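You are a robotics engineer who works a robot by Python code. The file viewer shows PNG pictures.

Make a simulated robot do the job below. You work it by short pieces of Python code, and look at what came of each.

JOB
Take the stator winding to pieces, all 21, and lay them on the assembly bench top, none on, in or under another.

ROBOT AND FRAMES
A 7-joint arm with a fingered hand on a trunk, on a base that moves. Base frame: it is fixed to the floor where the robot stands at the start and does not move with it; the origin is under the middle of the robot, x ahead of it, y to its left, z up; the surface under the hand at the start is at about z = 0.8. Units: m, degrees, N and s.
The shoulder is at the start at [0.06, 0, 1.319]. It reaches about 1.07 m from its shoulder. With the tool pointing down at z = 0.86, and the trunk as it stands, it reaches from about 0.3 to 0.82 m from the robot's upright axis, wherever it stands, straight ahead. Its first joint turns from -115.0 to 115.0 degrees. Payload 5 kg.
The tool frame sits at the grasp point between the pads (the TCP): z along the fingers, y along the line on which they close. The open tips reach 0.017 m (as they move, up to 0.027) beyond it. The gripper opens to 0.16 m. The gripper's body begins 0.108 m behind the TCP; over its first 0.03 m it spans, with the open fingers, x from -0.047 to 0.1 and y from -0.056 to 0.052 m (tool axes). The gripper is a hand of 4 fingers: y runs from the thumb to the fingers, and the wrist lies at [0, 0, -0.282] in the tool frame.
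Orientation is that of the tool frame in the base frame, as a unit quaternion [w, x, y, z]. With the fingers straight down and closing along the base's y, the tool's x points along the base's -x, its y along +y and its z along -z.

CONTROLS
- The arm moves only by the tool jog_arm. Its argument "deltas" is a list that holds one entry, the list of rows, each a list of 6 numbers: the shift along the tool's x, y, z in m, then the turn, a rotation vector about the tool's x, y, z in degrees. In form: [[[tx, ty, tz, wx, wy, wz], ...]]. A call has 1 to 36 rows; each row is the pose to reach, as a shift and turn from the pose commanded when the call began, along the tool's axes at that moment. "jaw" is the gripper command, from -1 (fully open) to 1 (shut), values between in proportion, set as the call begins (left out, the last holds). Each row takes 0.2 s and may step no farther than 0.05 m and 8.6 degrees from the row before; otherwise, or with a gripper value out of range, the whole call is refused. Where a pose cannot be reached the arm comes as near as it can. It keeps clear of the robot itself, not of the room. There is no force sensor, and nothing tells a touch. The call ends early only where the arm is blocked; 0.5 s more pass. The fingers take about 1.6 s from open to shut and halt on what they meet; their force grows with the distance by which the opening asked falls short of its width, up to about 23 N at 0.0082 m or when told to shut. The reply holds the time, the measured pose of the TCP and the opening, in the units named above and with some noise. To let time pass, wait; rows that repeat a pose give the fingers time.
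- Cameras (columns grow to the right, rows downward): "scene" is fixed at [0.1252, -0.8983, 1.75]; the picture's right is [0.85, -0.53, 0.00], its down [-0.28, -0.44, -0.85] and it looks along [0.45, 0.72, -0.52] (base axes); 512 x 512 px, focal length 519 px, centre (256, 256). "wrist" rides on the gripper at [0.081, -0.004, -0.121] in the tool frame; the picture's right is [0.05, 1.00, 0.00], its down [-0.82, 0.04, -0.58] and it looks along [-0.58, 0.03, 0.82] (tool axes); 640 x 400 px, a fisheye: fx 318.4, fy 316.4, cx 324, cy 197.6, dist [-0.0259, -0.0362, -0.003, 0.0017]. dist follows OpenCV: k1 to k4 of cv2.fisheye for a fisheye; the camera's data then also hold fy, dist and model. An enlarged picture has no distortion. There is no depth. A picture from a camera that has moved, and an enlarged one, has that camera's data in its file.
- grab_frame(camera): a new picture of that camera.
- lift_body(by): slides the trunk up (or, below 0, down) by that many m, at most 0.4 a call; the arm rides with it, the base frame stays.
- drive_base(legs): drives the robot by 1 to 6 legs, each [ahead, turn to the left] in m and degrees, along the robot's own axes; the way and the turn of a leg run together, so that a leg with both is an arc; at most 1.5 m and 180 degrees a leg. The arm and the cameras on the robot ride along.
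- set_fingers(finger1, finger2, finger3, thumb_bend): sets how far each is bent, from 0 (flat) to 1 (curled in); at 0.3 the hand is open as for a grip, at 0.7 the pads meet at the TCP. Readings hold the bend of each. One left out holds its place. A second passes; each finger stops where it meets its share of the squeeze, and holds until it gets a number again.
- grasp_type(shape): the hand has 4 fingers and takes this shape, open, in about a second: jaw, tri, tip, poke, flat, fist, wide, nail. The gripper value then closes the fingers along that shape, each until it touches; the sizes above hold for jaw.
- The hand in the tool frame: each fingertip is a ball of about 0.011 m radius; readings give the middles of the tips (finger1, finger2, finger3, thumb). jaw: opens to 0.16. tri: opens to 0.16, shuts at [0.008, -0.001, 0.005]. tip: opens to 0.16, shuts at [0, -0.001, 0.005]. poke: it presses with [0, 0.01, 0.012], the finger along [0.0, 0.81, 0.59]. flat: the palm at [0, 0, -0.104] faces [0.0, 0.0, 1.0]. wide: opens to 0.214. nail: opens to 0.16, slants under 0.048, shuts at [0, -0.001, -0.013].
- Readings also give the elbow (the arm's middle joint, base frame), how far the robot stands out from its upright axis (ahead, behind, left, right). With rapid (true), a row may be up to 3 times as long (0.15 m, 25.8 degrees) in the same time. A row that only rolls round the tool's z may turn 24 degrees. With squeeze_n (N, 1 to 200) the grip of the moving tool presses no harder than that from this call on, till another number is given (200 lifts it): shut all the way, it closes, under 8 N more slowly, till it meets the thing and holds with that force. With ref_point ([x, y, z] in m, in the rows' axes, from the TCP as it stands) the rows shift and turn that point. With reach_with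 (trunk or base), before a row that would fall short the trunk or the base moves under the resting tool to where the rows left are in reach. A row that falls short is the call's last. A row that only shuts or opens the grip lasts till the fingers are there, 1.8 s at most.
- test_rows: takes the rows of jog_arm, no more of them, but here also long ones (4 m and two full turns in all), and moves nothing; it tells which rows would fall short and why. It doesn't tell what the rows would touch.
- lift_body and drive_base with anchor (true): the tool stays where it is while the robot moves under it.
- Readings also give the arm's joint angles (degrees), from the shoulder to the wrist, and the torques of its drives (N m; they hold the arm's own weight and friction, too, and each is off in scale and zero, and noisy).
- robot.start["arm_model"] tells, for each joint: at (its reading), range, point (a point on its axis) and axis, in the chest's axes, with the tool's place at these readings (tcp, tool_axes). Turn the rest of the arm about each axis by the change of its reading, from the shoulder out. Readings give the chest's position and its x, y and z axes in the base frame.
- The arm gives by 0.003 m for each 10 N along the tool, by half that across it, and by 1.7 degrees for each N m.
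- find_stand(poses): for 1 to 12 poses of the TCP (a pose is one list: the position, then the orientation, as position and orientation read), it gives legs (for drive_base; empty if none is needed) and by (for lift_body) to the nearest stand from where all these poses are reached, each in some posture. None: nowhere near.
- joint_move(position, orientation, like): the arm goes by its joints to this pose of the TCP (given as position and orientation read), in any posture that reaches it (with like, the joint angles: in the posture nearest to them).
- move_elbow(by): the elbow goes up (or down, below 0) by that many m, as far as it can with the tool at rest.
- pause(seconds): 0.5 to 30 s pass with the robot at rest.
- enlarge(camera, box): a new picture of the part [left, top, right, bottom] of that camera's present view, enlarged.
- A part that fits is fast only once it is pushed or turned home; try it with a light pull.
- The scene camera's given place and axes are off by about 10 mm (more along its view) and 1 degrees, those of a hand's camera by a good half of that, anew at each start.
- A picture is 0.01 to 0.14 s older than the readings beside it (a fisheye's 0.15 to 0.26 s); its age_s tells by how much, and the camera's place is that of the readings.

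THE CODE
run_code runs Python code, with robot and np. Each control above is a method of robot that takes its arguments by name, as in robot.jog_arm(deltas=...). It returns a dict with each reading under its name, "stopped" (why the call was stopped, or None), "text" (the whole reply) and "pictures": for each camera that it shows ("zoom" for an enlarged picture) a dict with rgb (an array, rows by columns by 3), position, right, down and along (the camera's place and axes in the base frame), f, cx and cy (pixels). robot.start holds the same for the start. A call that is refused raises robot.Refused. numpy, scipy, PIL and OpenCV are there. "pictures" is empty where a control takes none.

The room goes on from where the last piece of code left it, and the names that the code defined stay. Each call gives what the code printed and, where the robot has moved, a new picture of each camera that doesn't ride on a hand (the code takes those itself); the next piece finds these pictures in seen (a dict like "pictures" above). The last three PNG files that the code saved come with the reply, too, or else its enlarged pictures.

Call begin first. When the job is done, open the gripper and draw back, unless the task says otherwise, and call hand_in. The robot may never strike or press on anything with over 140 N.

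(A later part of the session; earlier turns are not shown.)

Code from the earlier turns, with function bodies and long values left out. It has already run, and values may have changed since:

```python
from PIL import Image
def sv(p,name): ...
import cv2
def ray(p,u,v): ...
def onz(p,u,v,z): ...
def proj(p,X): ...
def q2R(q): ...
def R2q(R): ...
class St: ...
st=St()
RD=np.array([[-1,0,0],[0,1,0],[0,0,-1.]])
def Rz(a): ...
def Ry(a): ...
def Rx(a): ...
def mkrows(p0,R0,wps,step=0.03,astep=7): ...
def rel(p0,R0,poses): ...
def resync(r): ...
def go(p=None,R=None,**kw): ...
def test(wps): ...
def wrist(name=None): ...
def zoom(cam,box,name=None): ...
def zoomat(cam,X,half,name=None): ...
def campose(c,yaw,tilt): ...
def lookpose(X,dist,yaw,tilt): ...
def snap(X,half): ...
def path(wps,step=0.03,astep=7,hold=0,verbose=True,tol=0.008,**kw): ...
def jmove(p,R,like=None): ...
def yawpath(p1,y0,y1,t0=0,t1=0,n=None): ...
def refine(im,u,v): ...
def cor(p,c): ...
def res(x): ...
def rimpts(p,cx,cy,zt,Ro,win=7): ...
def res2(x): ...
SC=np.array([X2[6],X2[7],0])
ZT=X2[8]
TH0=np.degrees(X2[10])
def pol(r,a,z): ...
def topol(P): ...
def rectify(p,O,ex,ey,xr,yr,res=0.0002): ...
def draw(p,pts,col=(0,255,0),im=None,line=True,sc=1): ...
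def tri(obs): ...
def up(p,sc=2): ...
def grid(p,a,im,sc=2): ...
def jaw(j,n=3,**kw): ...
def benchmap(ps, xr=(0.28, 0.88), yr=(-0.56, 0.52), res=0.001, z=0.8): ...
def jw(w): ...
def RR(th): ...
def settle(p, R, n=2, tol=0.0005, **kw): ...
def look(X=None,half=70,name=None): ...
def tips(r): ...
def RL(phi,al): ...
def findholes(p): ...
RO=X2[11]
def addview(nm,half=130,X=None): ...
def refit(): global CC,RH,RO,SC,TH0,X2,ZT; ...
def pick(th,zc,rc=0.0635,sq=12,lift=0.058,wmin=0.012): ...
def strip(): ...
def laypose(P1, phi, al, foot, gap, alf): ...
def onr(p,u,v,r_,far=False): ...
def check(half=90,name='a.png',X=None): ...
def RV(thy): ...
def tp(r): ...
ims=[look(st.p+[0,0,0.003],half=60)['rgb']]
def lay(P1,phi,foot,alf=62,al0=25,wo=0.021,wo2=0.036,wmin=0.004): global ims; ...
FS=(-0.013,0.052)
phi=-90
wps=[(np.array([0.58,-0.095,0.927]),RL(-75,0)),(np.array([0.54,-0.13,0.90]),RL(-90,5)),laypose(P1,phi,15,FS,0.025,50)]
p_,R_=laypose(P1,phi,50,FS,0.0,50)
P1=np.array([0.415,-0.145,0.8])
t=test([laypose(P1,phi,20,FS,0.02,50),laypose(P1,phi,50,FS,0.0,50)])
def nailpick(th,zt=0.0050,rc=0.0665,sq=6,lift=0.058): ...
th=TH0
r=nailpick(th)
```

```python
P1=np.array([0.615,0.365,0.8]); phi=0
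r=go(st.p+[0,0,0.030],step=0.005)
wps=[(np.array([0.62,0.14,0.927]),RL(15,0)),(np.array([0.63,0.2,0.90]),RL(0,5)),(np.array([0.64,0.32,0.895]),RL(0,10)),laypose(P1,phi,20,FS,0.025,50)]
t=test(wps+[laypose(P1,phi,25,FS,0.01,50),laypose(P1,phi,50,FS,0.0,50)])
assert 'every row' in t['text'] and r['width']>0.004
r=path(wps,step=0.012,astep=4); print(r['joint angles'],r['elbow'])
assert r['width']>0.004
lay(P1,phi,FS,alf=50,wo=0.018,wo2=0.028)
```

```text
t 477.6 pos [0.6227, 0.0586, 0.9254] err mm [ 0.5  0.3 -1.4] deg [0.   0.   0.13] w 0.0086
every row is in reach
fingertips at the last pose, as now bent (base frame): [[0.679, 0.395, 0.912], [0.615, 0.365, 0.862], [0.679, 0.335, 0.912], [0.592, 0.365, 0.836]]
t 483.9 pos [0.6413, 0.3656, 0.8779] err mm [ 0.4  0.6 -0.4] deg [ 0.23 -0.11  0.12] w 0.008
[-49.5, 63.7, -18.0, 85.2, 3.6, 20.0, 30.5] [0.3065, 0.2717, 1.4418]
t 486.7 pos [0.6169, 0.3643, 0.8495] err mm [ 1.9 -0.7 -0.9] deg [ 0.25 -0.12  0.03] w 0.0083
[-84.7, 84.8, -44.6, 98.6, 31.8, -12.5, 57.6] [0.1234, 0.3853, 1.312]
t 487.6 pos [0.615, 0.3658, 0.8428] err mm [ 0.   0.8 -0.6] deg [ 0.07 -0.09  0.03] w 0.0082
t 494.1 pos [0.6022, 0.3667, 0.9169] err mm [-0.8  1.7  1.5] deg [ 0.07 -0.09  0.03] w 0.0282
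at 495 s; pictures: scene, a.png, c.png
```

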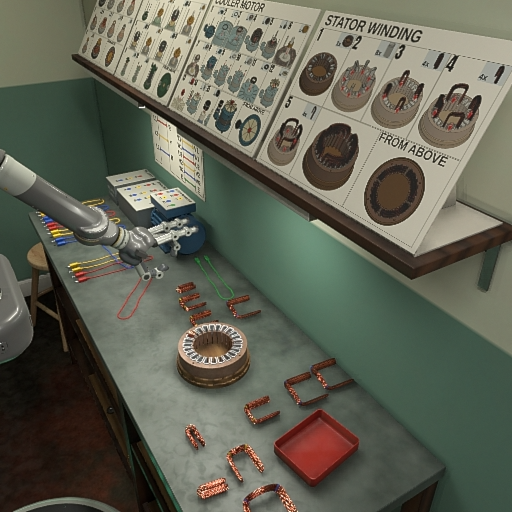

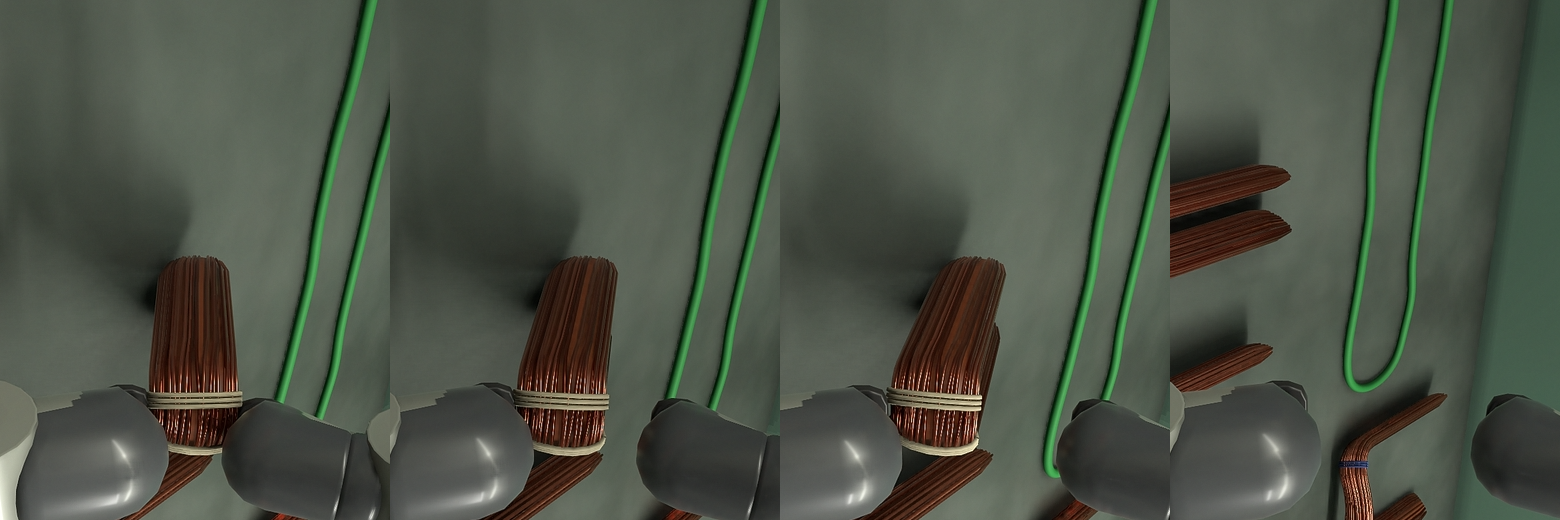

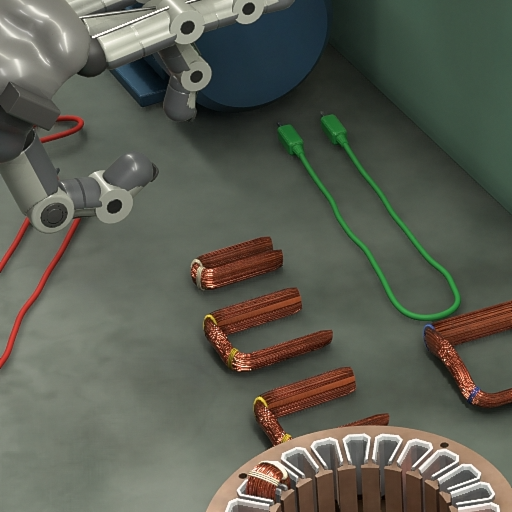

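```python
th=TH0+90
r=jaw(jw(0.030),n=1)
path([(np.array([0.58,0.28,0.95]),RL(10,20)),(np.array([0.54,0.15,0.95]),RL(60,0)),(pol(0.0665,th,0.91),RR(th))],step=0.025); print(st.last['joint angles'],st.last['elbow'])
r=nailpick(th)
```

```text
t 499.9 pos [0.5341, 0.0871, 0.912] err mm [1.1 0.2 2. ] deg [0.2  0.17 0.16] w 0.0298
[11.6, 49.6, 25.6, 113.3, -53.0, 31.7, -78.7] [0.376, -0.0469, 1.5316]
pos [0.5327, 0.0868, 0.8721] err mm [-0.3 -0.1  0.3] deg [0.2  0.17 0.05] w 0.0298
t 503.0 pos [0.5335, 0.0876, 0.8662] err mm [ 0.   0.6 -1. ] deg [0.2  0.17 0.05] w 0.0298
[array([ 93.1, 116.7,  14.9]), array([ 38.8, 117. ,  16.9])]
grip 0.0096 [array([ 79.8, 116.7,  16.3]), array([ 46.4, 115.3,  18.2])]
t 507.1 pos [0.5336, 0.0867, 0.8948] err mm [ 0.1 -0.3 -0.4] deg [ 0.08  0.14 -0.06] w 0.0079
[array([ 79.6, 117.3,  41.8]), array([ 45.3, 117.4,  44.4])]
at 508 s; pictures: scene, b.png
```

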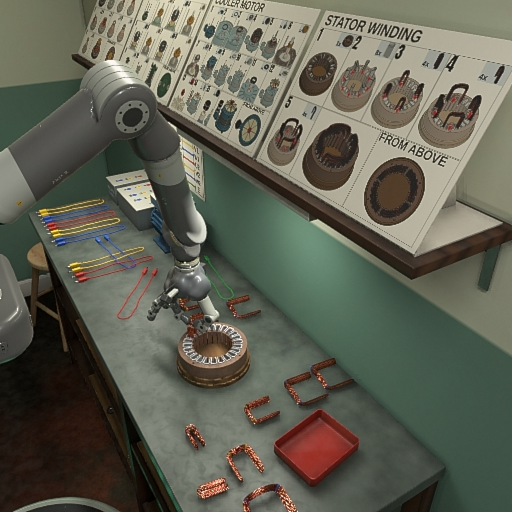

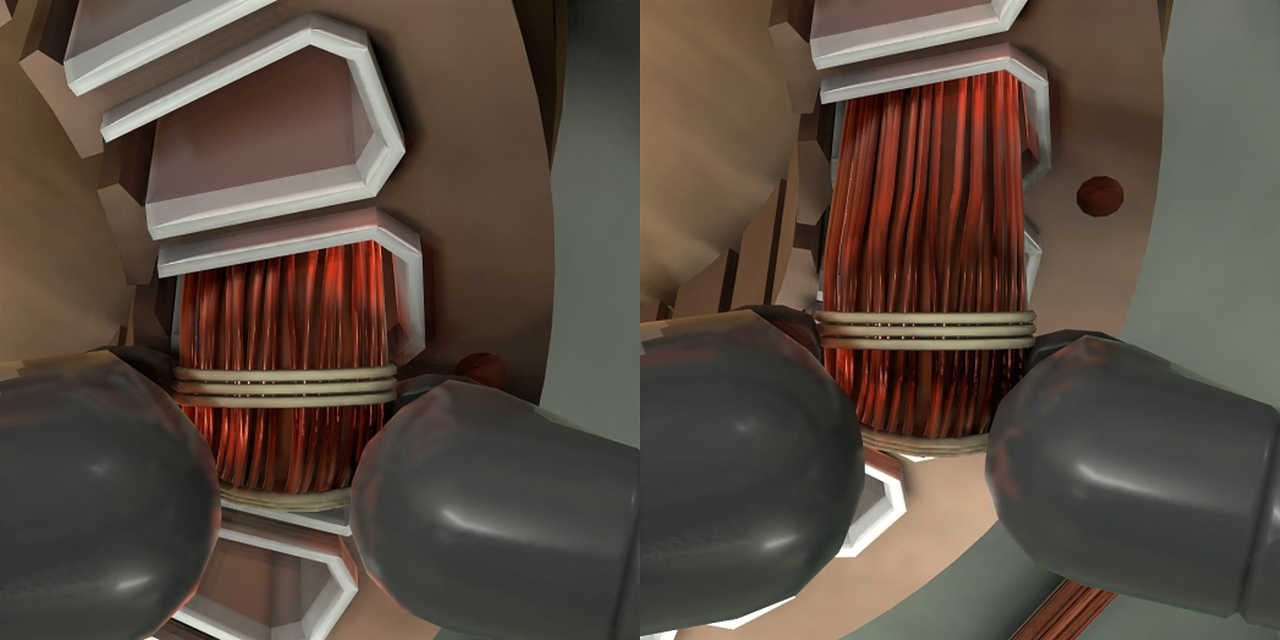

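```python
r=robot.pause(seconds=1); print(r['fingertips'],r['width'],r['joint torques'],r['position'])
check(half=110,name='a.png',X=st.p+[0,0,-0.02]); zoomat('scene',st.p+[0,0,-0.02],35,'c.png');
```

```text
[[0.0305, 0.1101, -0.0032], [-0.0003, 0.013, -0.0108], [-0.0298, 0.1109, -0.0034], [0.0003, -0.0207, -0.013]] 0.0071 [0.16, -36.35, 4.18, -6.53, 0.03, -0.15, -0.02] [0.5336, 0.0869, 0.8946]
at 509 s; pictures: scene, a.png, c.png
```

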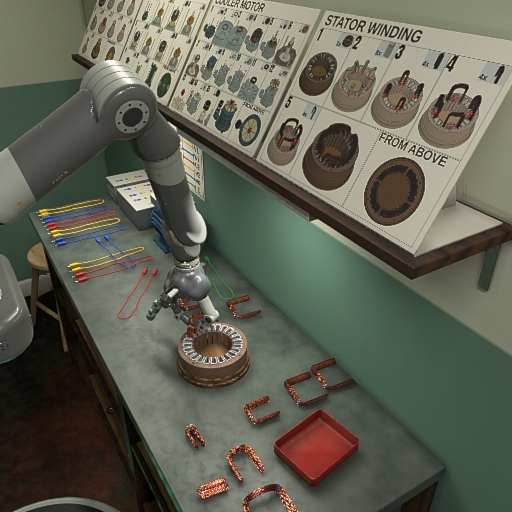

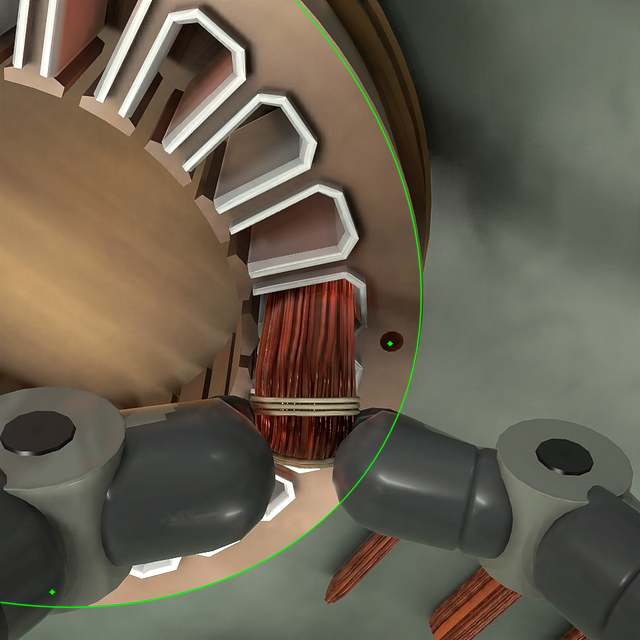

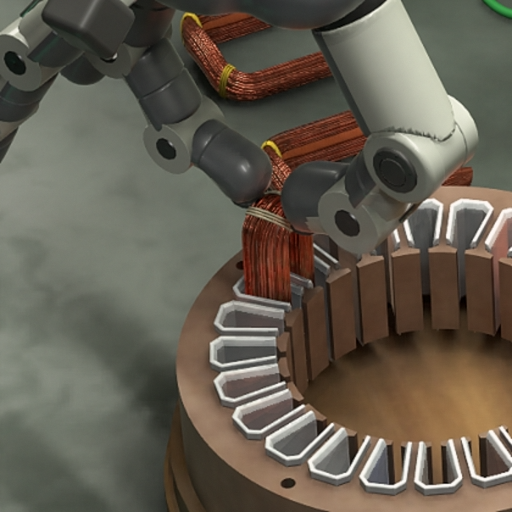

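```python
r=go(st.p+[0,0,-0.024],step=0.004); r=jaw(jw(0.030),n=2); r=go(st.p+[0,0,0.004],step=0.002); print(tp(r))
for i in range(3):
    dz=tips(r)[1][2]-(ZT+0.0165)
    if abs(dz)<0.0005: break
    r=go(st.p-[0,0,dz*0.7],step=0.002); print(tp(r))
r=jaw(1,n=1,squeeze_n=6); r=robot.pause(seconds=0.5); print('grip',r['width'],tp(r))
a=look(st.p+[0,0,0.003],half=60)['rgb']
r=go(st.p+[0,0,0.028],step=0.004); robot.pause(seconds=0.5); print(tp(r),r['fingertips']); b=look(st.p+[0,0,0.003],half=60)['rgb']
Image.fromarray(np.hstack([a,b])).save('b.png')
```

```text
t 510.8 pos [0.5342, 0.0871, 0.8708] err mm [ 0.7  0.1 -0.4] deg [0.22 0.05 0.05] w 0.0071
t 513.0 pos [0.5336, 0.0862, 0.8753] err mm [ 0.1 -0.8  0.1] deg [ 0.11  0.03 -0.06] w 0.0288
[array([ 90.8, 117.5,  23.1]), array([ 37.4, 117.6,  26.3])]
t 513.9 pos [0.5331, 0.086, 0.8694] err mm [-0.4 -1.  -1.1] deg [ 0.14 -0.08  0.05] w 0.0288
[array([ 90.8, 117.9,  17.2]), array([ 37.4, 118.4,  20.4])]
t 514.2 pos [0.5332, 0.086, 0.8694] err mm [-0.3 -1.  -0.6] deg [ 0.14 -0.08  0.05] w 0.0288
[array([ 90.8, 117.9,  17.2]), array([ 37.4, 118.3,  20.4])]
t 514.6 pos [0.5336, 0.0876, 0.8688] err mm [ 0.1  0.6 -0.7] deg [ 0.14 -0.08  0.05] w 0.0288
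[array([ 92. , 117.2,  16.6]), array([ 38.6, 116.6,  19.8])]
grip 0.0093 [array([ 80. , 116.8,  18.4]), array([ 45.6, 117.2,  19.8])]
t 518.6 pos [0.5331, 0.0888, 0.8967] err mm [-0.4  1.8 -0.8] deg [ 0.14 -0.08  0.05] w 0.0085
[array([ 81.4, 116.7,  46. ]), array([ 47. , 117.1,  47.4])] [[0.0299, 0.0948, 0.0039], [-0.0004, 0.0133, -0.0126], [-0.0303, 0.0956, 0.0043], [0.0005, -0.0211, -0.0141]]
at 519 s; pictures: scene, b.png
```

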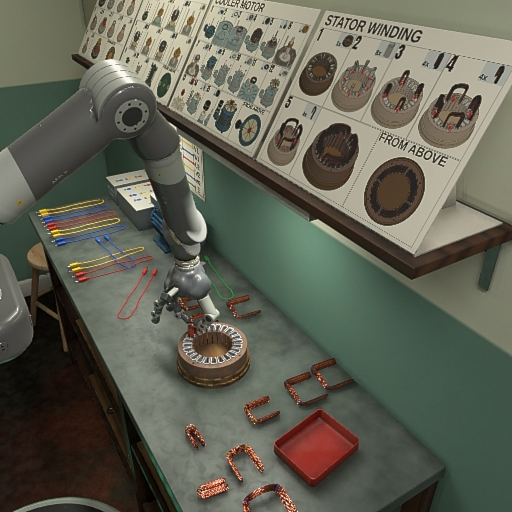

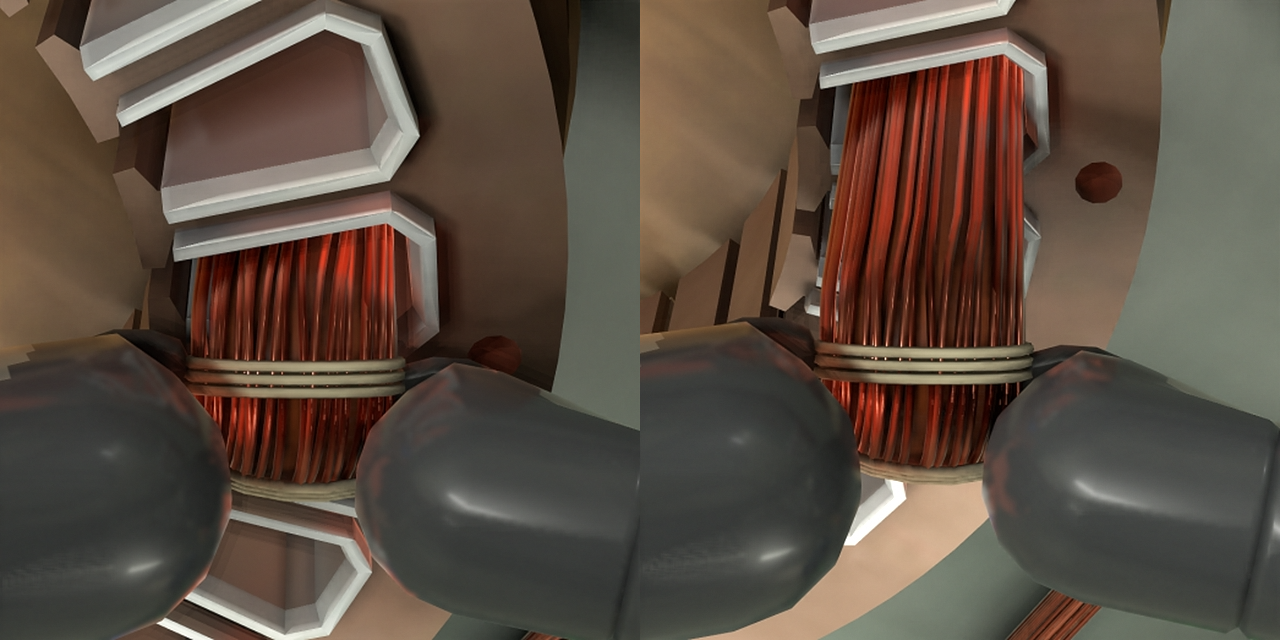

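```python
P1=np.array([0.525,0.275,0.8]); phi=50
r=go(st.p+[0,0,0.030],step=0.005)
wps=[(np.array([0.52,0.15,0.927]),RL(95,0)),(np.array([0.53,0.22,0.89]),RL(65,5)),laypose(P1,phi,20,FS,0.025,50)]
t=test(wps+[laypose(P1,phi,25,FS,0.01,50),laypose(P1,phi,50,FS,0.0,50)])
assert 'every row' in t['text'] and r['width']>0.004
r=path(wps,step=0.012,astep=4); print(r['joint angles'],r['elbow'])
assert r['width']>0.004
lay(P1,phi,FS,alf=50,wo=0.018,wo2=0.028)
```

```text
t 520.6 pos [0.5328, 0.0881, 0.927] err mm [-0.7  1.1 -0.5] deg [ 0.14 -0.08  0.05] w 0.0066
every row is in reach
fingertips at the last pose, as now bent (base frame): [[0.543, 0.344, 0.913], [0.525, 0.275, 0.86], [0.589, 0.305, 0.913], [0.51, 0.257, 0.837]]
t 525.3 pos [0.5415, 0.2937, 0.8776] err mm [-0.2 -1.1 -0.7] deg [-0.14 -0.02 -0.05] w 0.0064
[-19.3, 52.8, 9.6, 112.0, -20.4, -3.0, -4.1] [0.3707, 0.1177, 1.5091]
t 528.3 pos [0.5256, 0.2754, 0.8517] err mm [0.6 0.4 1.3] deg [-0.28 -0.06 -0.09] w 0.0069
[-9.2, 66.7, 8.5, 123.4, -10.1, -63.2, 1.8] [0.4241, 0.0667, 1.4256]
t 529.1 pos [0.5247, 0.2752, 0.8416] err mm [-0.3  0.2 -1.8] deg [-0.28 -0.06 -0.09] w 0.0069
t 535.8 pos [0.5146, 0.2664, 0.915] err mm [-2.7  0.6 -0.4] deg [-0.4   0.04 -0.17] w 0.0281
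at 536 s; pictures: scene, a.png, c.png
```

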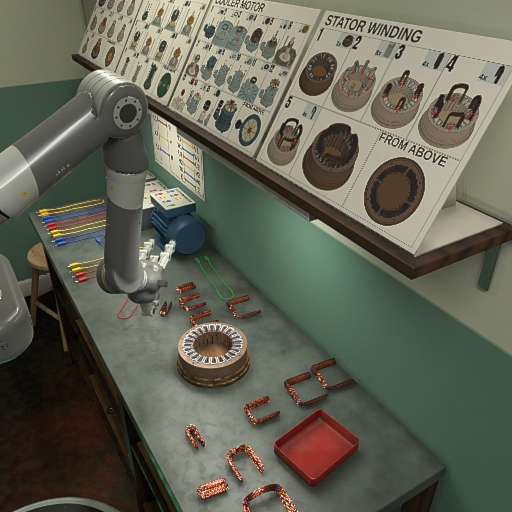

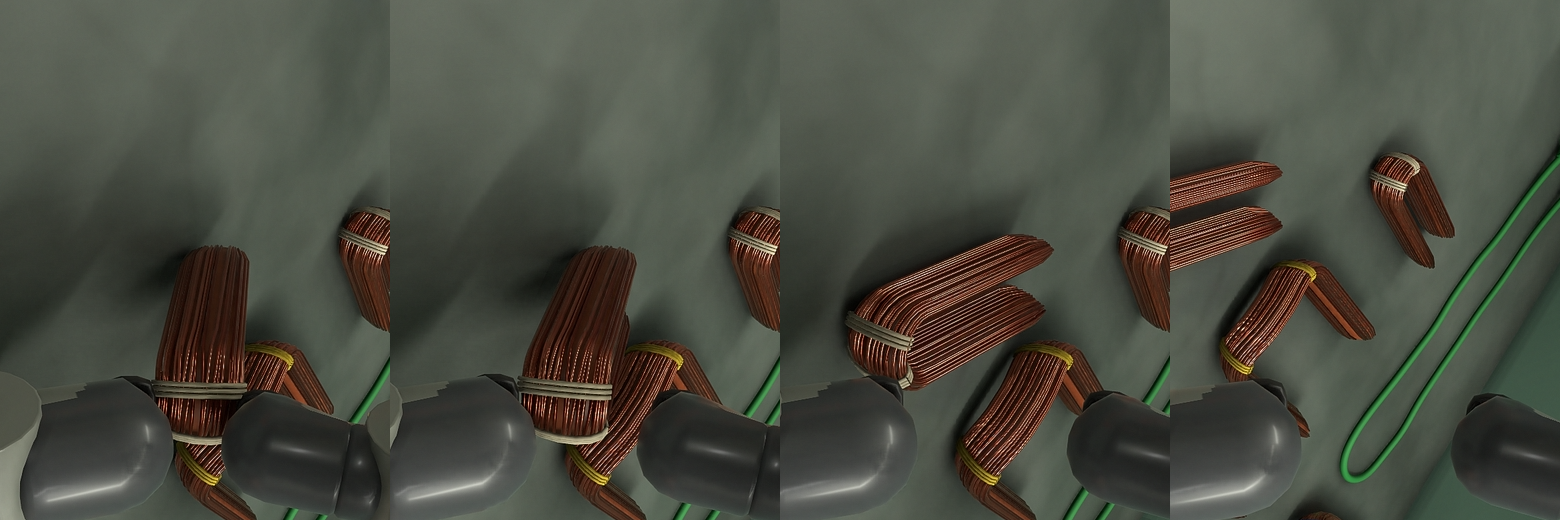

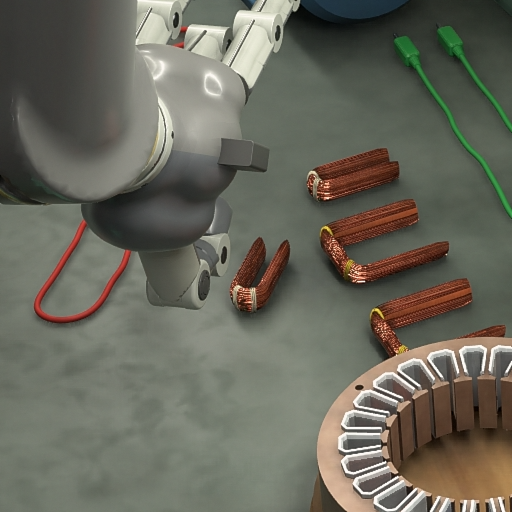

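```python
path([(np.array([0.52,0.2,0.97]),RL(30,10)),(np.array([0.54,0.1,0.98]),RL(0,0))],step=0.03)
robot.grasp_type(shape='jaw')
C0=pol(0,0,ZT)
p_,R_=lookpose(C0,0.23,-90,35); path([(p_,R_)]); print(st.last['joint angles'],st.last['elbow'])
p=addview('q',125,C0)
im=up(p)
for k in range(24): u=proj(p,pol(0.042,TH0+7.5+15*k,ZT))[0]*2; cv2.putText(im,str(k),(int(u[0])-10,int(u[1])+6),0,0.6,(255,255,0),2)
Image.fromarray(im).save('b.png')
z1=zoom('scene',[292,46,344,98]); z2=zoom('scene',[328,55,380,107])
Image.fromarray(np.hstack([cv2.resize(z['rgb'],(800,800),interpolation=cv2.INTER_CUBIC) for z in (z1,z2)])).save('a.png')
```

```text
t 539.2 pos [0.5379, 0.1024, 0.9779] err mm [-2.1  2.4 -2.1] deg [ 0.32  0.   -0.  ] w 0.0279
t 542.3 pos [0.559, 0.0316, 0.9465] err mm [-1.9 -0.5 -1.1] deg [-0.26 -0.02  0.08] w 0.1597
[37.7, 55.1, 28.4, 106.0, 6.5, 41.1, -44.1] [0.3389, -0.1911, 1.4977]
q [(np.float64(534.9398907103825), np.float64(241.6830601092896)), (np.float64(202.68527918781726), np.float64(115.52791878172589)), (np.float64(78.28282828282829), np.float64(453.5050505050505)), (np.float64(413.8306010928962), np.float64(572.0601092896175))] 82
at 543 s; pictures: scene, b.png, a.png
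```

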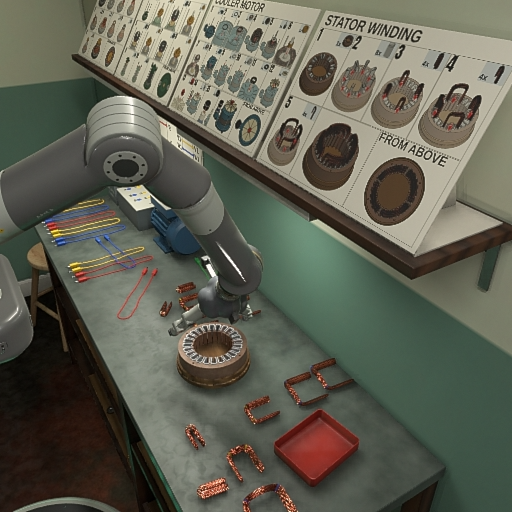

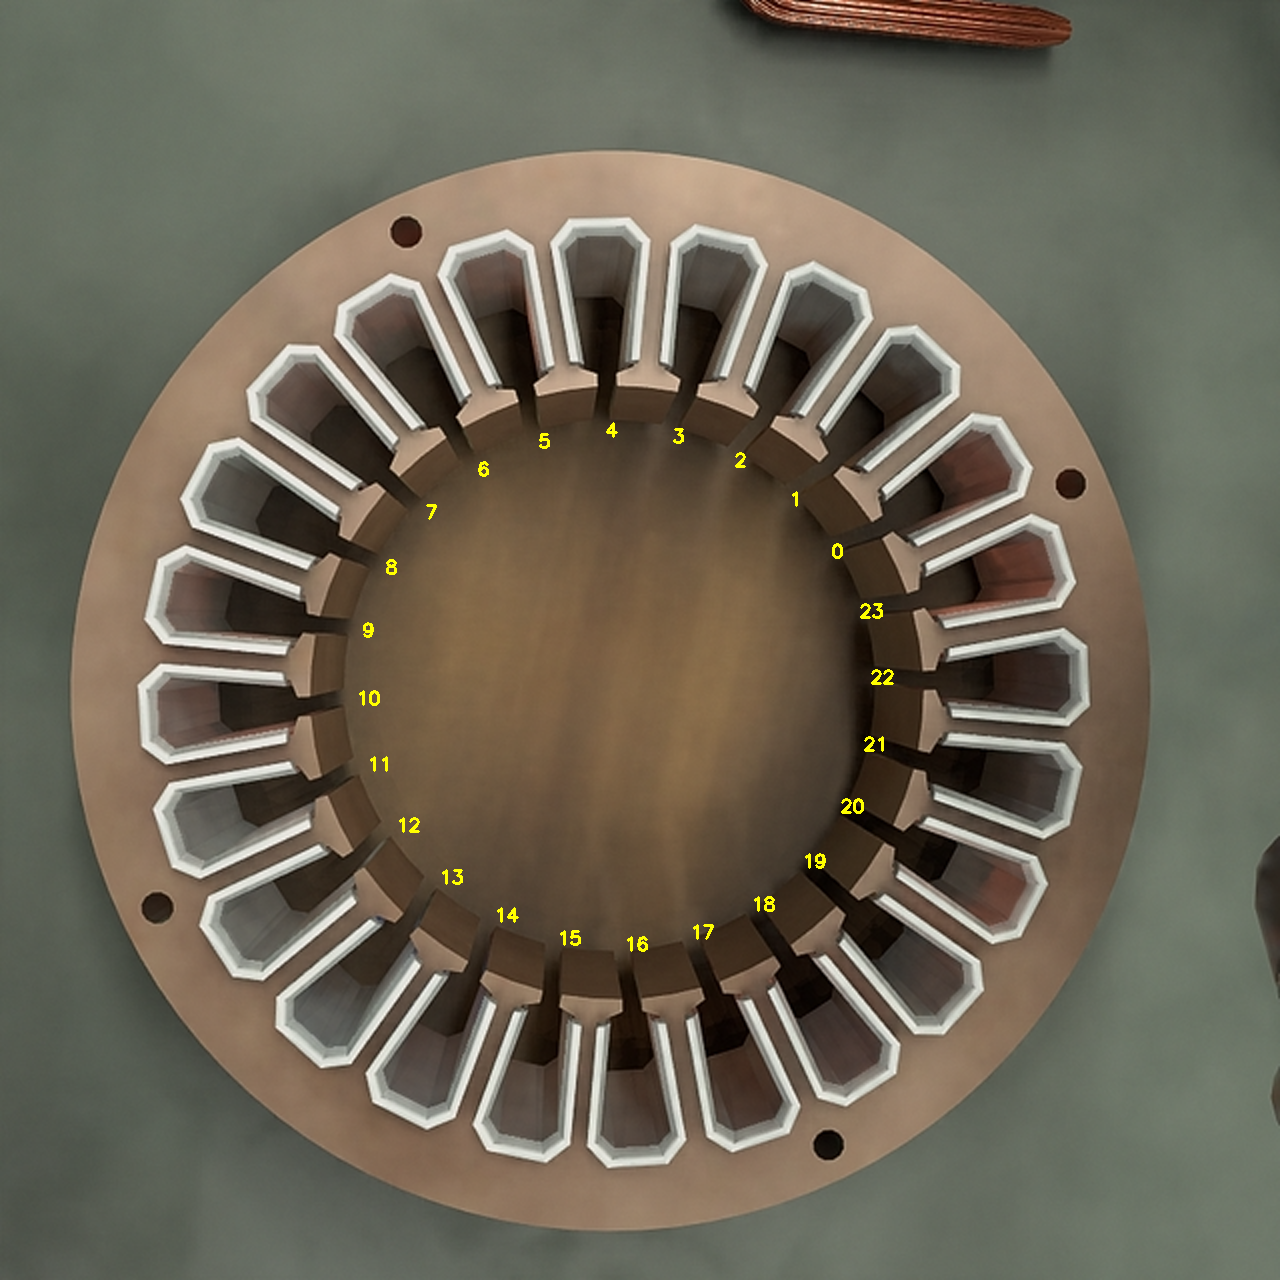

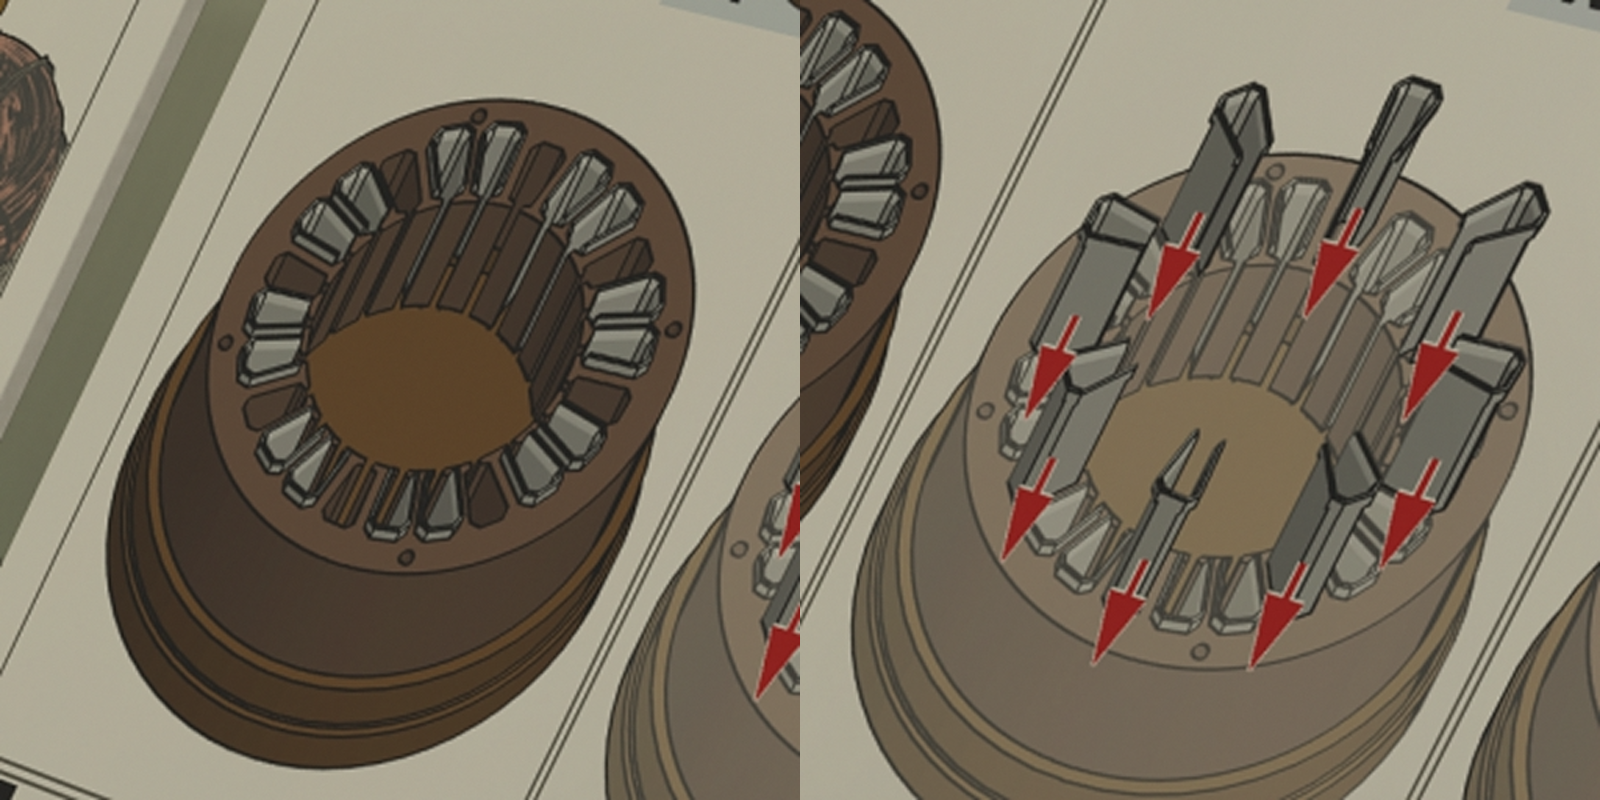

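```python
refit(); print()
def sth(k): return (TH0+7.5+15*k+180)%360-180
th=sth(22); print(th)
path([(np.array([0.58,0.03,0.96]),RR(th))],step=0.025)
robot.grasp_type(shape='nail'); r=jaw(jw(0.027),n=2,squeeze_n=5); print(r['width'],r['fingertips'])
path([(pol(0.067,th,0.90),RR(th)),(pol(0.067,th,ZT+0.015),RR(th))],step=0.012); print(st.last['joint angles'])
r=settle(pol(0.067,th,ZT+0.007),RR(th),n=1,step=0.004); print(tp(r))
def marks(half=55,th_=None):
    r=robot.pause(seconds=0.5); p=look(st.p+[0,0,0.0],half=half); im=p['rgb'].copy()
    T=tips(r)[[1,3]]
    for P in T: im=draw(p,[np.array([P[0],P[1],z]) for z in (ZT,ZT+0.0037)],(0,255,255),im)
    im=draw(p,[np.array([P[0],P[1],ZT+0.0037]) for P in T],(0,255,255),im)
    im=draw(p,[pol(RO,a,ZT) for a in range(0,361,3)],im=im)
    im=draw(p,[pol(0.053,th,ZT+0.0037),pol(0.0763,th,ZT+0.0037)],(255,0,0),im=im,line=False)
    return im
Image.fromarray(marks()).save('a.png'); zoomat('scene',st.p,35,'c.png');
```

```text
[-0.0007 -0.0075 -0.003  -0.0012  0.0103 -0.0071  0.5637  0.028   0.863   0.0824  0.4837  0.0883] 27.715089544568574
[-0.9 -2.  -0.1 -1.3 -0.1  2.4 -1.1  2.7  2.5  0.2  1.7  0.5 -1.9 -1.6  0.2 -0.1 -1.2 -2.2 -1.1 -1.7 -1.3  1.7  0.5 -0.7 -0.7  0.9 -0.1  1.6 -3.   0.2 -0.6
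  0.5 -1.4  0.2 -1.9  0.4  1.8  0.3  1.3 -0.1  3.1 -0.8  1.   3.2 -0.3 -0.8  0.3 -2.8  0.2  0.2  3.5 -1.1  2.9 -2.   1.8 -1.9  2.  -0.2 -0.2 -1.9 -0.7 -0.2
  1.5 -1.1]
a [0.51 0.1 ] 0.08; b [0.82 0.46] 0.18; c [-0.01  0.9 ] 0.13; d [-0.83 -0.43] 0.14; e [0.44 0.06] 0.23; f [0.06 0.62] 0.12; g [0.67 0.05] 0.15; h [-0.01 -0.29] 0.22; i [-0.28 -0.32] 0.27; j [-0.76 -0.49] 0.07; k [0.41 0.23] 0.08; l [-0.61 -0.14] 0.14; m [-0.57 -0.65] 0.06; n [ 0.24 -0.12] 0.04; o [-0.76 -0.54] 0.07; p [-0.03 -0.05] 0.08; q [-0.89 -0.47] 0.18; 
5.215089544568627
t 545.2 pos [0.5809, 0.0306, 0.9584] err mm [ 0.9  0.6 -1.6] deg [-0.08  0.08  0.14] w 0.1597
0.028 [[0.0304, 0.1226, -0.0133], [0.0004, 0.0239, -0.0107], [-0.0299, 0.1246, -0.0148], [0.0001, -0.0263, -0.014]]
t 551.3 pos [0.6316, 0.0336, 0.8762] err mm [ 1.2 -0.5 -1.8] deg [-0.01  0.16  0.14] w 0.0268
[-3.2, 57.2, 0.2, 93.6, -9.1, 34.0, -10.5]
pos [0.6287, 0.035, 0.8702] err mm [-1.7  0.9  0.2] deg [-0.08  0.08  0.14] w 0.0268
[array([89.3,  6.2, 17.9]), array([39.1,  6.9, 21.3])]
at 553 s; pictures: scene, a.png, c.png
```

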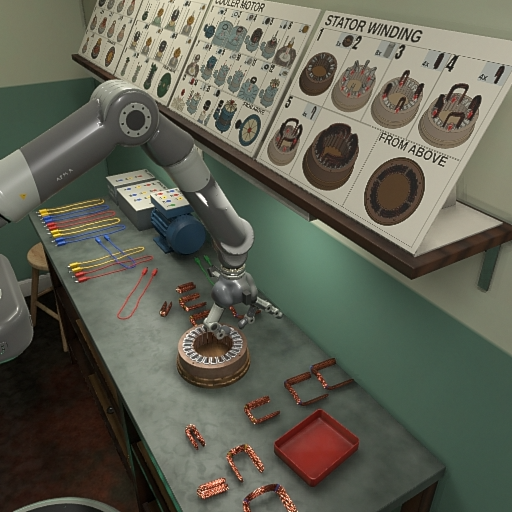

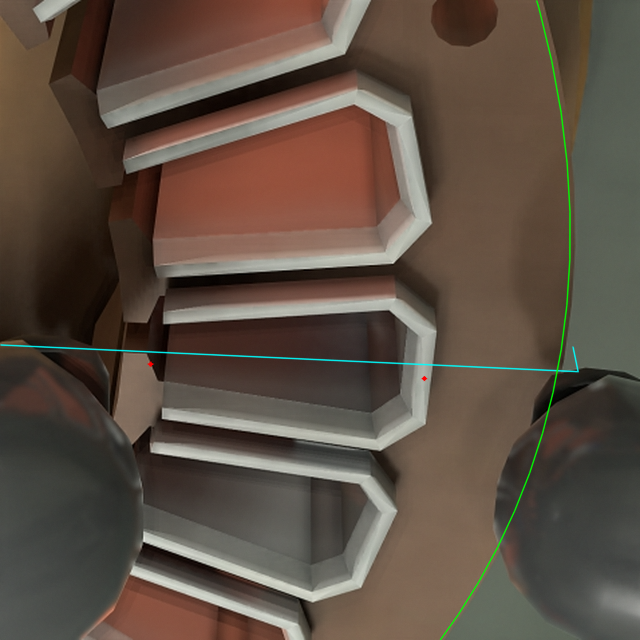

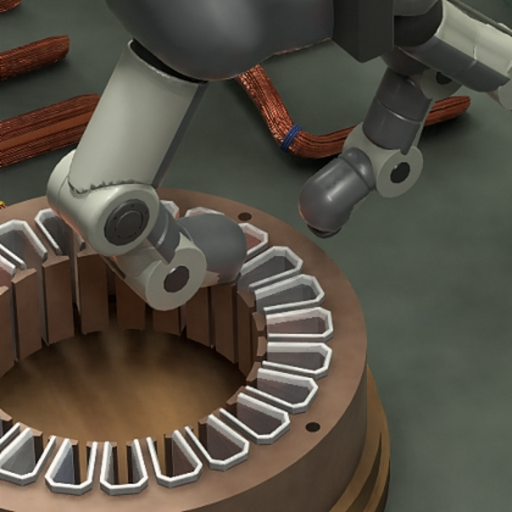

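```python
for dz in (0.003,0.002,0.0015,0.001):
    r=go(st.p-[0,0,dz],step=0.002); print(tp(r),r['fingertips'][1],r['fingertips'][3],r['joint torques'])
Image.fromarray(marks()).save('a.png'); zoomat('scene',st.p,30,'c.png');
```

```text
t 554.0 pos [0.6303, 0.0335, 0.868] err mm [0.  0.5 0.1] deg [-0.08  0.08  0.14] w 0.0268
[array([90.7,  5.2, 15.7]), array([40.5,  4.5, 19.1])] [0.0004, 0.0239, -0.0107] [0.0001, -0.0263, -0.014] [0.75, -42.49, 0.32, -8.98, -0.07, -0.32, 0.0]
t 554.5 pos [0.6309, 0.0345, 0.8652] err mm [ 0.6  1.5 -0.7] deg [-0.01  0.16  0.14] w 0.0268
[array([91.4,  5.7, 12.9]), array([41.2,  5.8, 16.3])] [0.0004, 0.0239, -0.0107] [0.0001, -0.0263, -0.014] [0.5, -42.97, 0.22, -9.47, 0.01, -0.24, -0.03]
t 554.9 pos [0.6315, 0.0342, 0.8641] err mm [ 1.2  1.2 -0.3] deg [-0.01  0.16  0.14] w 0.0268
[array([92. ,  5.5, 11.8]), array([41.8,  5.3, 15.2])] [0.0004, 0.0239, -0.0107] [0.0001, -0.0263, -0.014] [-0.27, -42.83, 0.1, -9.38, -0.06, -0.3, 0.0]
t 555.4 pos [0.632, 0.034, 0.8619] err mm [ 1.7  1.  -1.5] deg [-0.08  0.08  0.14] w 0.0268
[array([92.5,  5.4,  9.6]), array([42.3,  5. , 13. ])] [0.0004, 0.0239, -0.0107] [0.0001, -0.0263, -0.014] [0.09, -43.11, 0.12, -9.44, 0.05, -0.28, 0.02]
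at 556 s; pictures: scene, a.png, c.png
```

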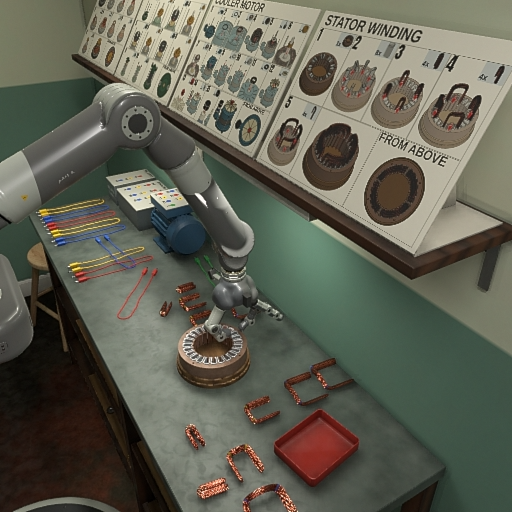

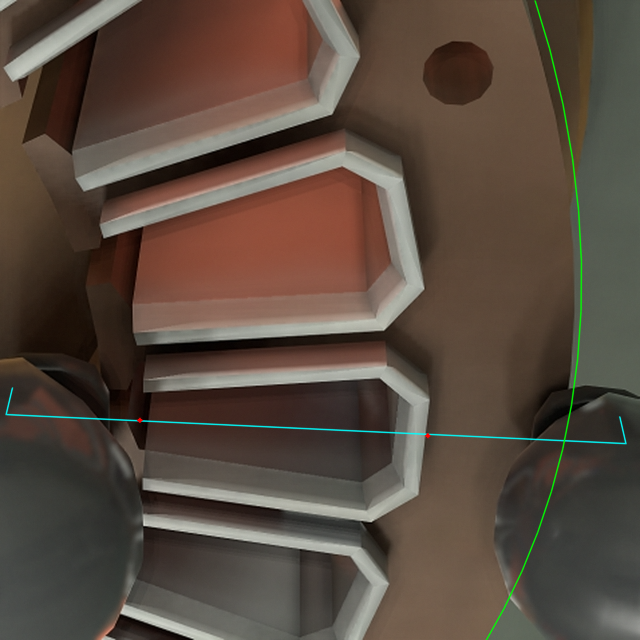

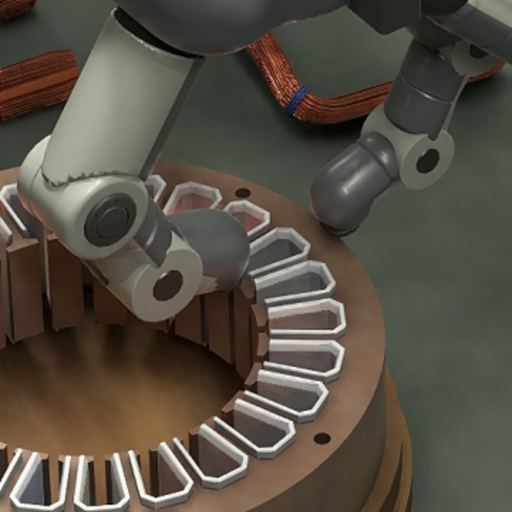

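```python
r=jaw(0.92,n=8,squeeze_n=5); r=robot.pause(seconds=0.5); print(r['position'],r['width'],tp(r),r['fingertips'])
a=look(st.p,half=55)['rgb']
r=go(st.p+[0,0,0.008],step=0.002); robot.pause(seconds=0.5); print(tp(r),r['fingertips']); b=look(st.p,half=55)['rgb']
Image.fromarray(np.hstack([a,b])).save('b.png'); zoomat('scene',st.p,30,'c.png');
```

```text
[0.6316, 0.034, 0.8621] 0.0146 [array([84.6,  5.3, 10.6]), array([46.4,  5.1, 13.3])] [[0.0295, 0.1047, 0.0001], [0.0002, 0.0164, -0.0115], [-0.0307, 0.1001, 0.0021], [0.0001, -0.0218, -0.0141]]
t 560.0 pos [0.6298, 0.0335, 0.8724] err mm [-0.5  0.5  1. ] deg [-0.08  0.08  0.14] w 0.0147
[array([83.6,  5.3, 21.4]), array([44.5,  4.7, 23.6])] [[0.0295, 0.1047, 0.0001], [0.0006, 0.0173, -0.012], [-0.0307, 0.1001, 0.0021], [0.0001, -0.0218, -0.0141]]
at 561 s; pictures: scene, b.png, c.png
```

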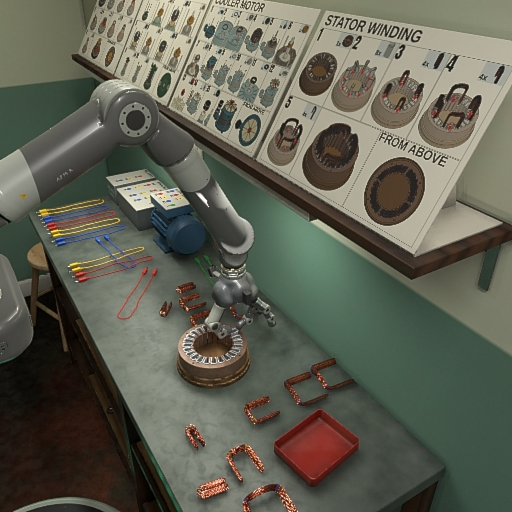

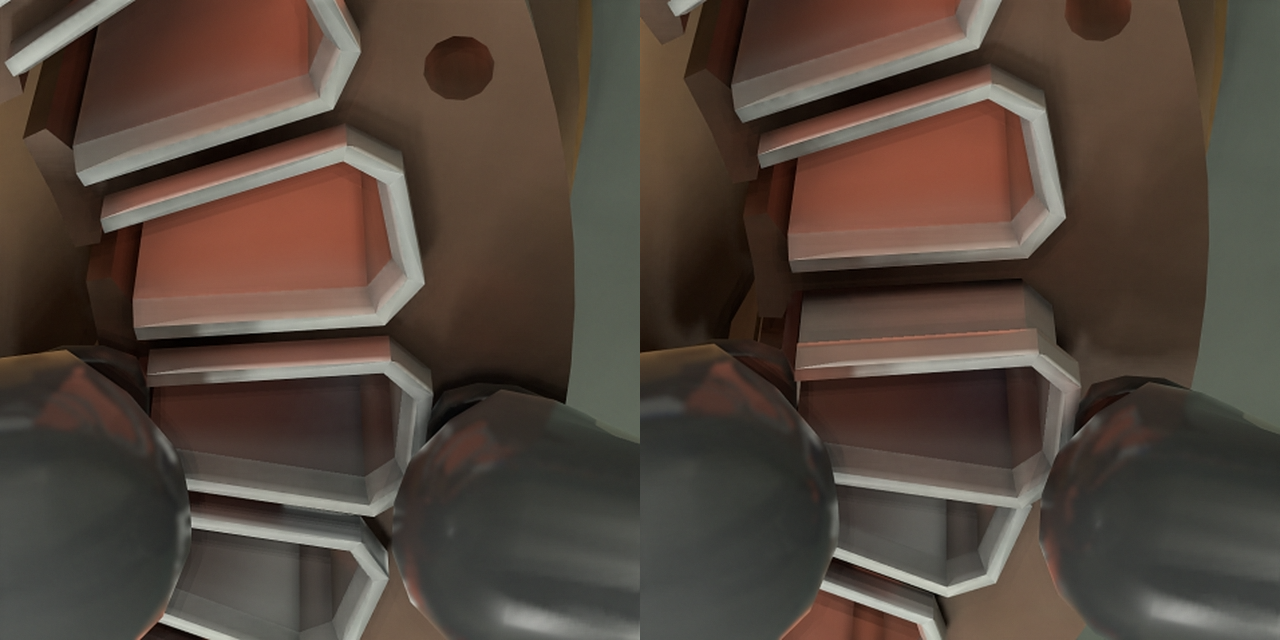

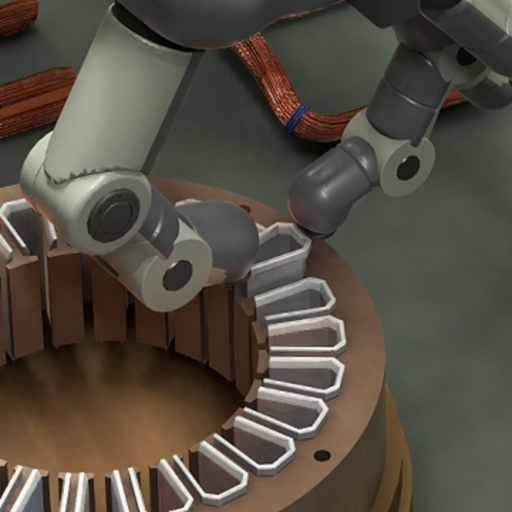

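```python
r=go(st.p+[0,0,0.044],step=0.004); robot.pause(seconds=0.5); print(tp(r),r['fingertips']); p=look(st.p+[0,0,-0.02],half=80,name='b.png')
ps=zoomat('scene',st.p+[0,0,-0.02],30,'c.png');
```

```text
t 563.1 pos [0.6311, 0.0344, 0.9128] err mm [ 0.8  1.4 -2.6] deg [-0.08  0.08  0.14] w 0.0147
[array([85. ,  5.8, 61.8]), array([45.9,  5.6, 64. ])] [[0.0295, 0.1047, 0.0001], [0.0006, 0.0173, -0.012], [-0.0307, 0.1001, 0.0021], [0.0001, -0.0218, -0.0141]]
at 564 s; pictures: scene, b.png, c.png
```

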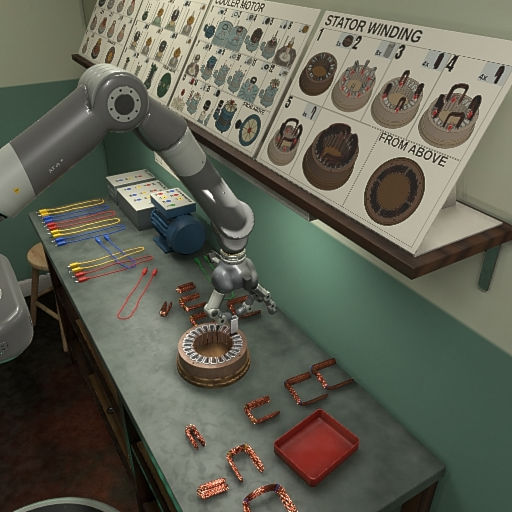

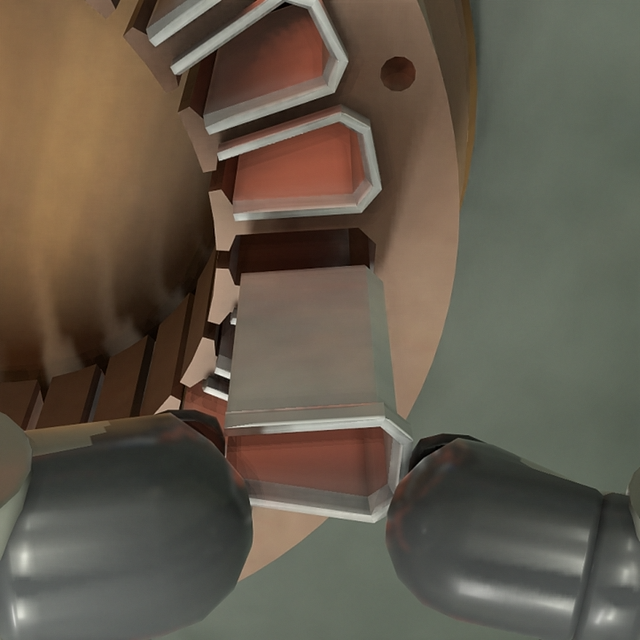

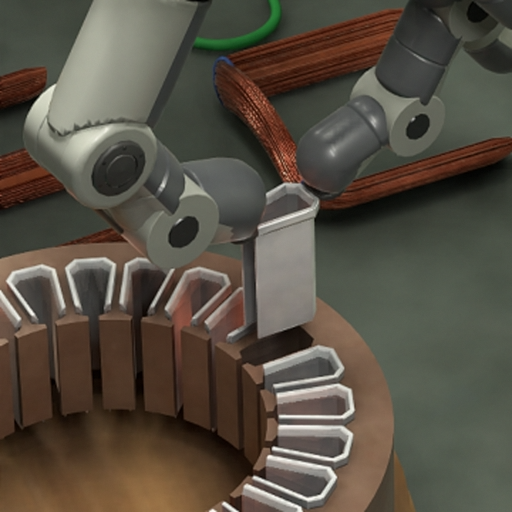

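```python
r=robot.pause(seconds=0.5); Rt=q2R(r['orientation']); pt=np.array(r['position'])
def ontool(p,u,v,x):
    o,d=ray(p,u,v); o=Rt.T@(o-pt); d=Rt.T@d; return o+d*(x-o[0])/d[0]
print(ontool(p,240,272,0.004),ontool(p,366,266,0.006),ontool(p,228,432,0.005),ontool(p,384,420,0.007))
HS=np.array([(0,-0.024,-0.014,.013),(0,-0.047,-0.022,.014),(0,-0.066,-0.059,.017),(0,-0.05,-0.085,.016),(0,-0.035,-0.115,.027),(0,0.022,-0.012,.012),(0,0.046,-0.02,.012),(0,0.067,-0.056,.013),
 (.03,.10,.002,.012),(-.03,.10,.002,.012),(.03,.125,-.015,.013),(-.03,.125,-.015,.013),(.03,.095,-.035,.013),(-.03,.095,-.035,.013),(0,0,-.135,.055),(.09,0,-.13,.026),(-.065,0,-.155,.022),(0,0,-.2,.042),(0,0,-.282,.062)])
OB=[(.765,.845,-.22,-.125,.03),(.675,.755,-.23,-.13,.03),(.715,.80,.138,.232,.03),(.418,.512,-.455,-.37,.03),(.6,.67,.25,.32,.023),(.6,.67,.157,.223,.023),(.565,.635,-.213,-.147,.023),(.442,.508,-.34,-.27,.023),
 (.355,.42,-.315,-.285,.018),(.40,.43,-.22,-.155,.018),(.625,.69,.35,.38,.018),(.525,.585,.28,.345,.018),(.545,.73,-.42,-.265,.035),(.405,.62,.32,.55,.008),(.715,.78,.255,.5,.008)]
def clear(p_,R_):
    C=p_+HS[:,:3]@R_.T; rad=HS[:,3]; out={'table':(C[:,2]-0.8-rad).min(),'wall':(0.845-C[:,0]-rad).min()}
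    rr=np.hypot(C[:,0]-SC[0],C[:,1]-SC[1])
    out['core']=min((np.hypot(np.maximum(rr-R0,0),np.maximum(C[:,2]-h,0))-rad).min() for R0,h in ((0.089,0.868),(0.098,0.825)))
    out['parts']=min((np.linalg.norm(np.stack([np.maximum(np.maximum(b[0]-C[:,0],C[:,0]-b[1]),0),np.maximum(np.maximum(b[2]-C[:,1],C[:,1]-b[3]),0),np.maximum(C[:,2]-0.8-b[4],0)],1),axis=1)-rad).min() for b in OB)
    return out
LZ=0.040
def LB(): return np.array([(sx*x,y,LZ) for sx in(1,-1) for x,y in((0.004,-0.0135),(0.006,0.004),(0.003,0.008))])
def lpose(F,phi,a,t,gap,s=1):
    R_=Rz(phi-90)@Rx(a*s)@Ry(t*s)@RD; B=LB()@R_.T
    c=B.mean(0); return np.array([F[0]-c[0],F[1]-c[1],0.8+gap-B[:,2].min()]),R_
def options(F,a=25,t=45):
    res_=[]
    for phi in range(-170,161,15):
        for sg in (1,-1):
            cl=[clear(*lpose(F,phi,a,sg*t,g,s)) for s,g in((1,0),(0.5,0.007),(0,0.012))]
            m={k:min(c[k] for c in cl) for k in cl[0]}; p_,R_=lpose(F,phi,a,sg*t,0); w=p_+R_@[0,0,-0.282]
            if min(m['wall'],m['core'],m['parts'])>0.012: print(phi,sg,{k:round(v*1000) for k,v in m.items()},'lean az',round(np.degrees(np.arctan2(-R_[1,2],-R_[0,2]))),'wrist',np.round(w,2))
options((0.745,0.075))
```

```text
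[ 0.004  -0.0128  0.0382] [0.006  0.0057 0.0385] [ 0.005  -0.0117 -0.0039] [ 0.007   0.0067 -0.0027]
at 564 s; pictures: scene
```

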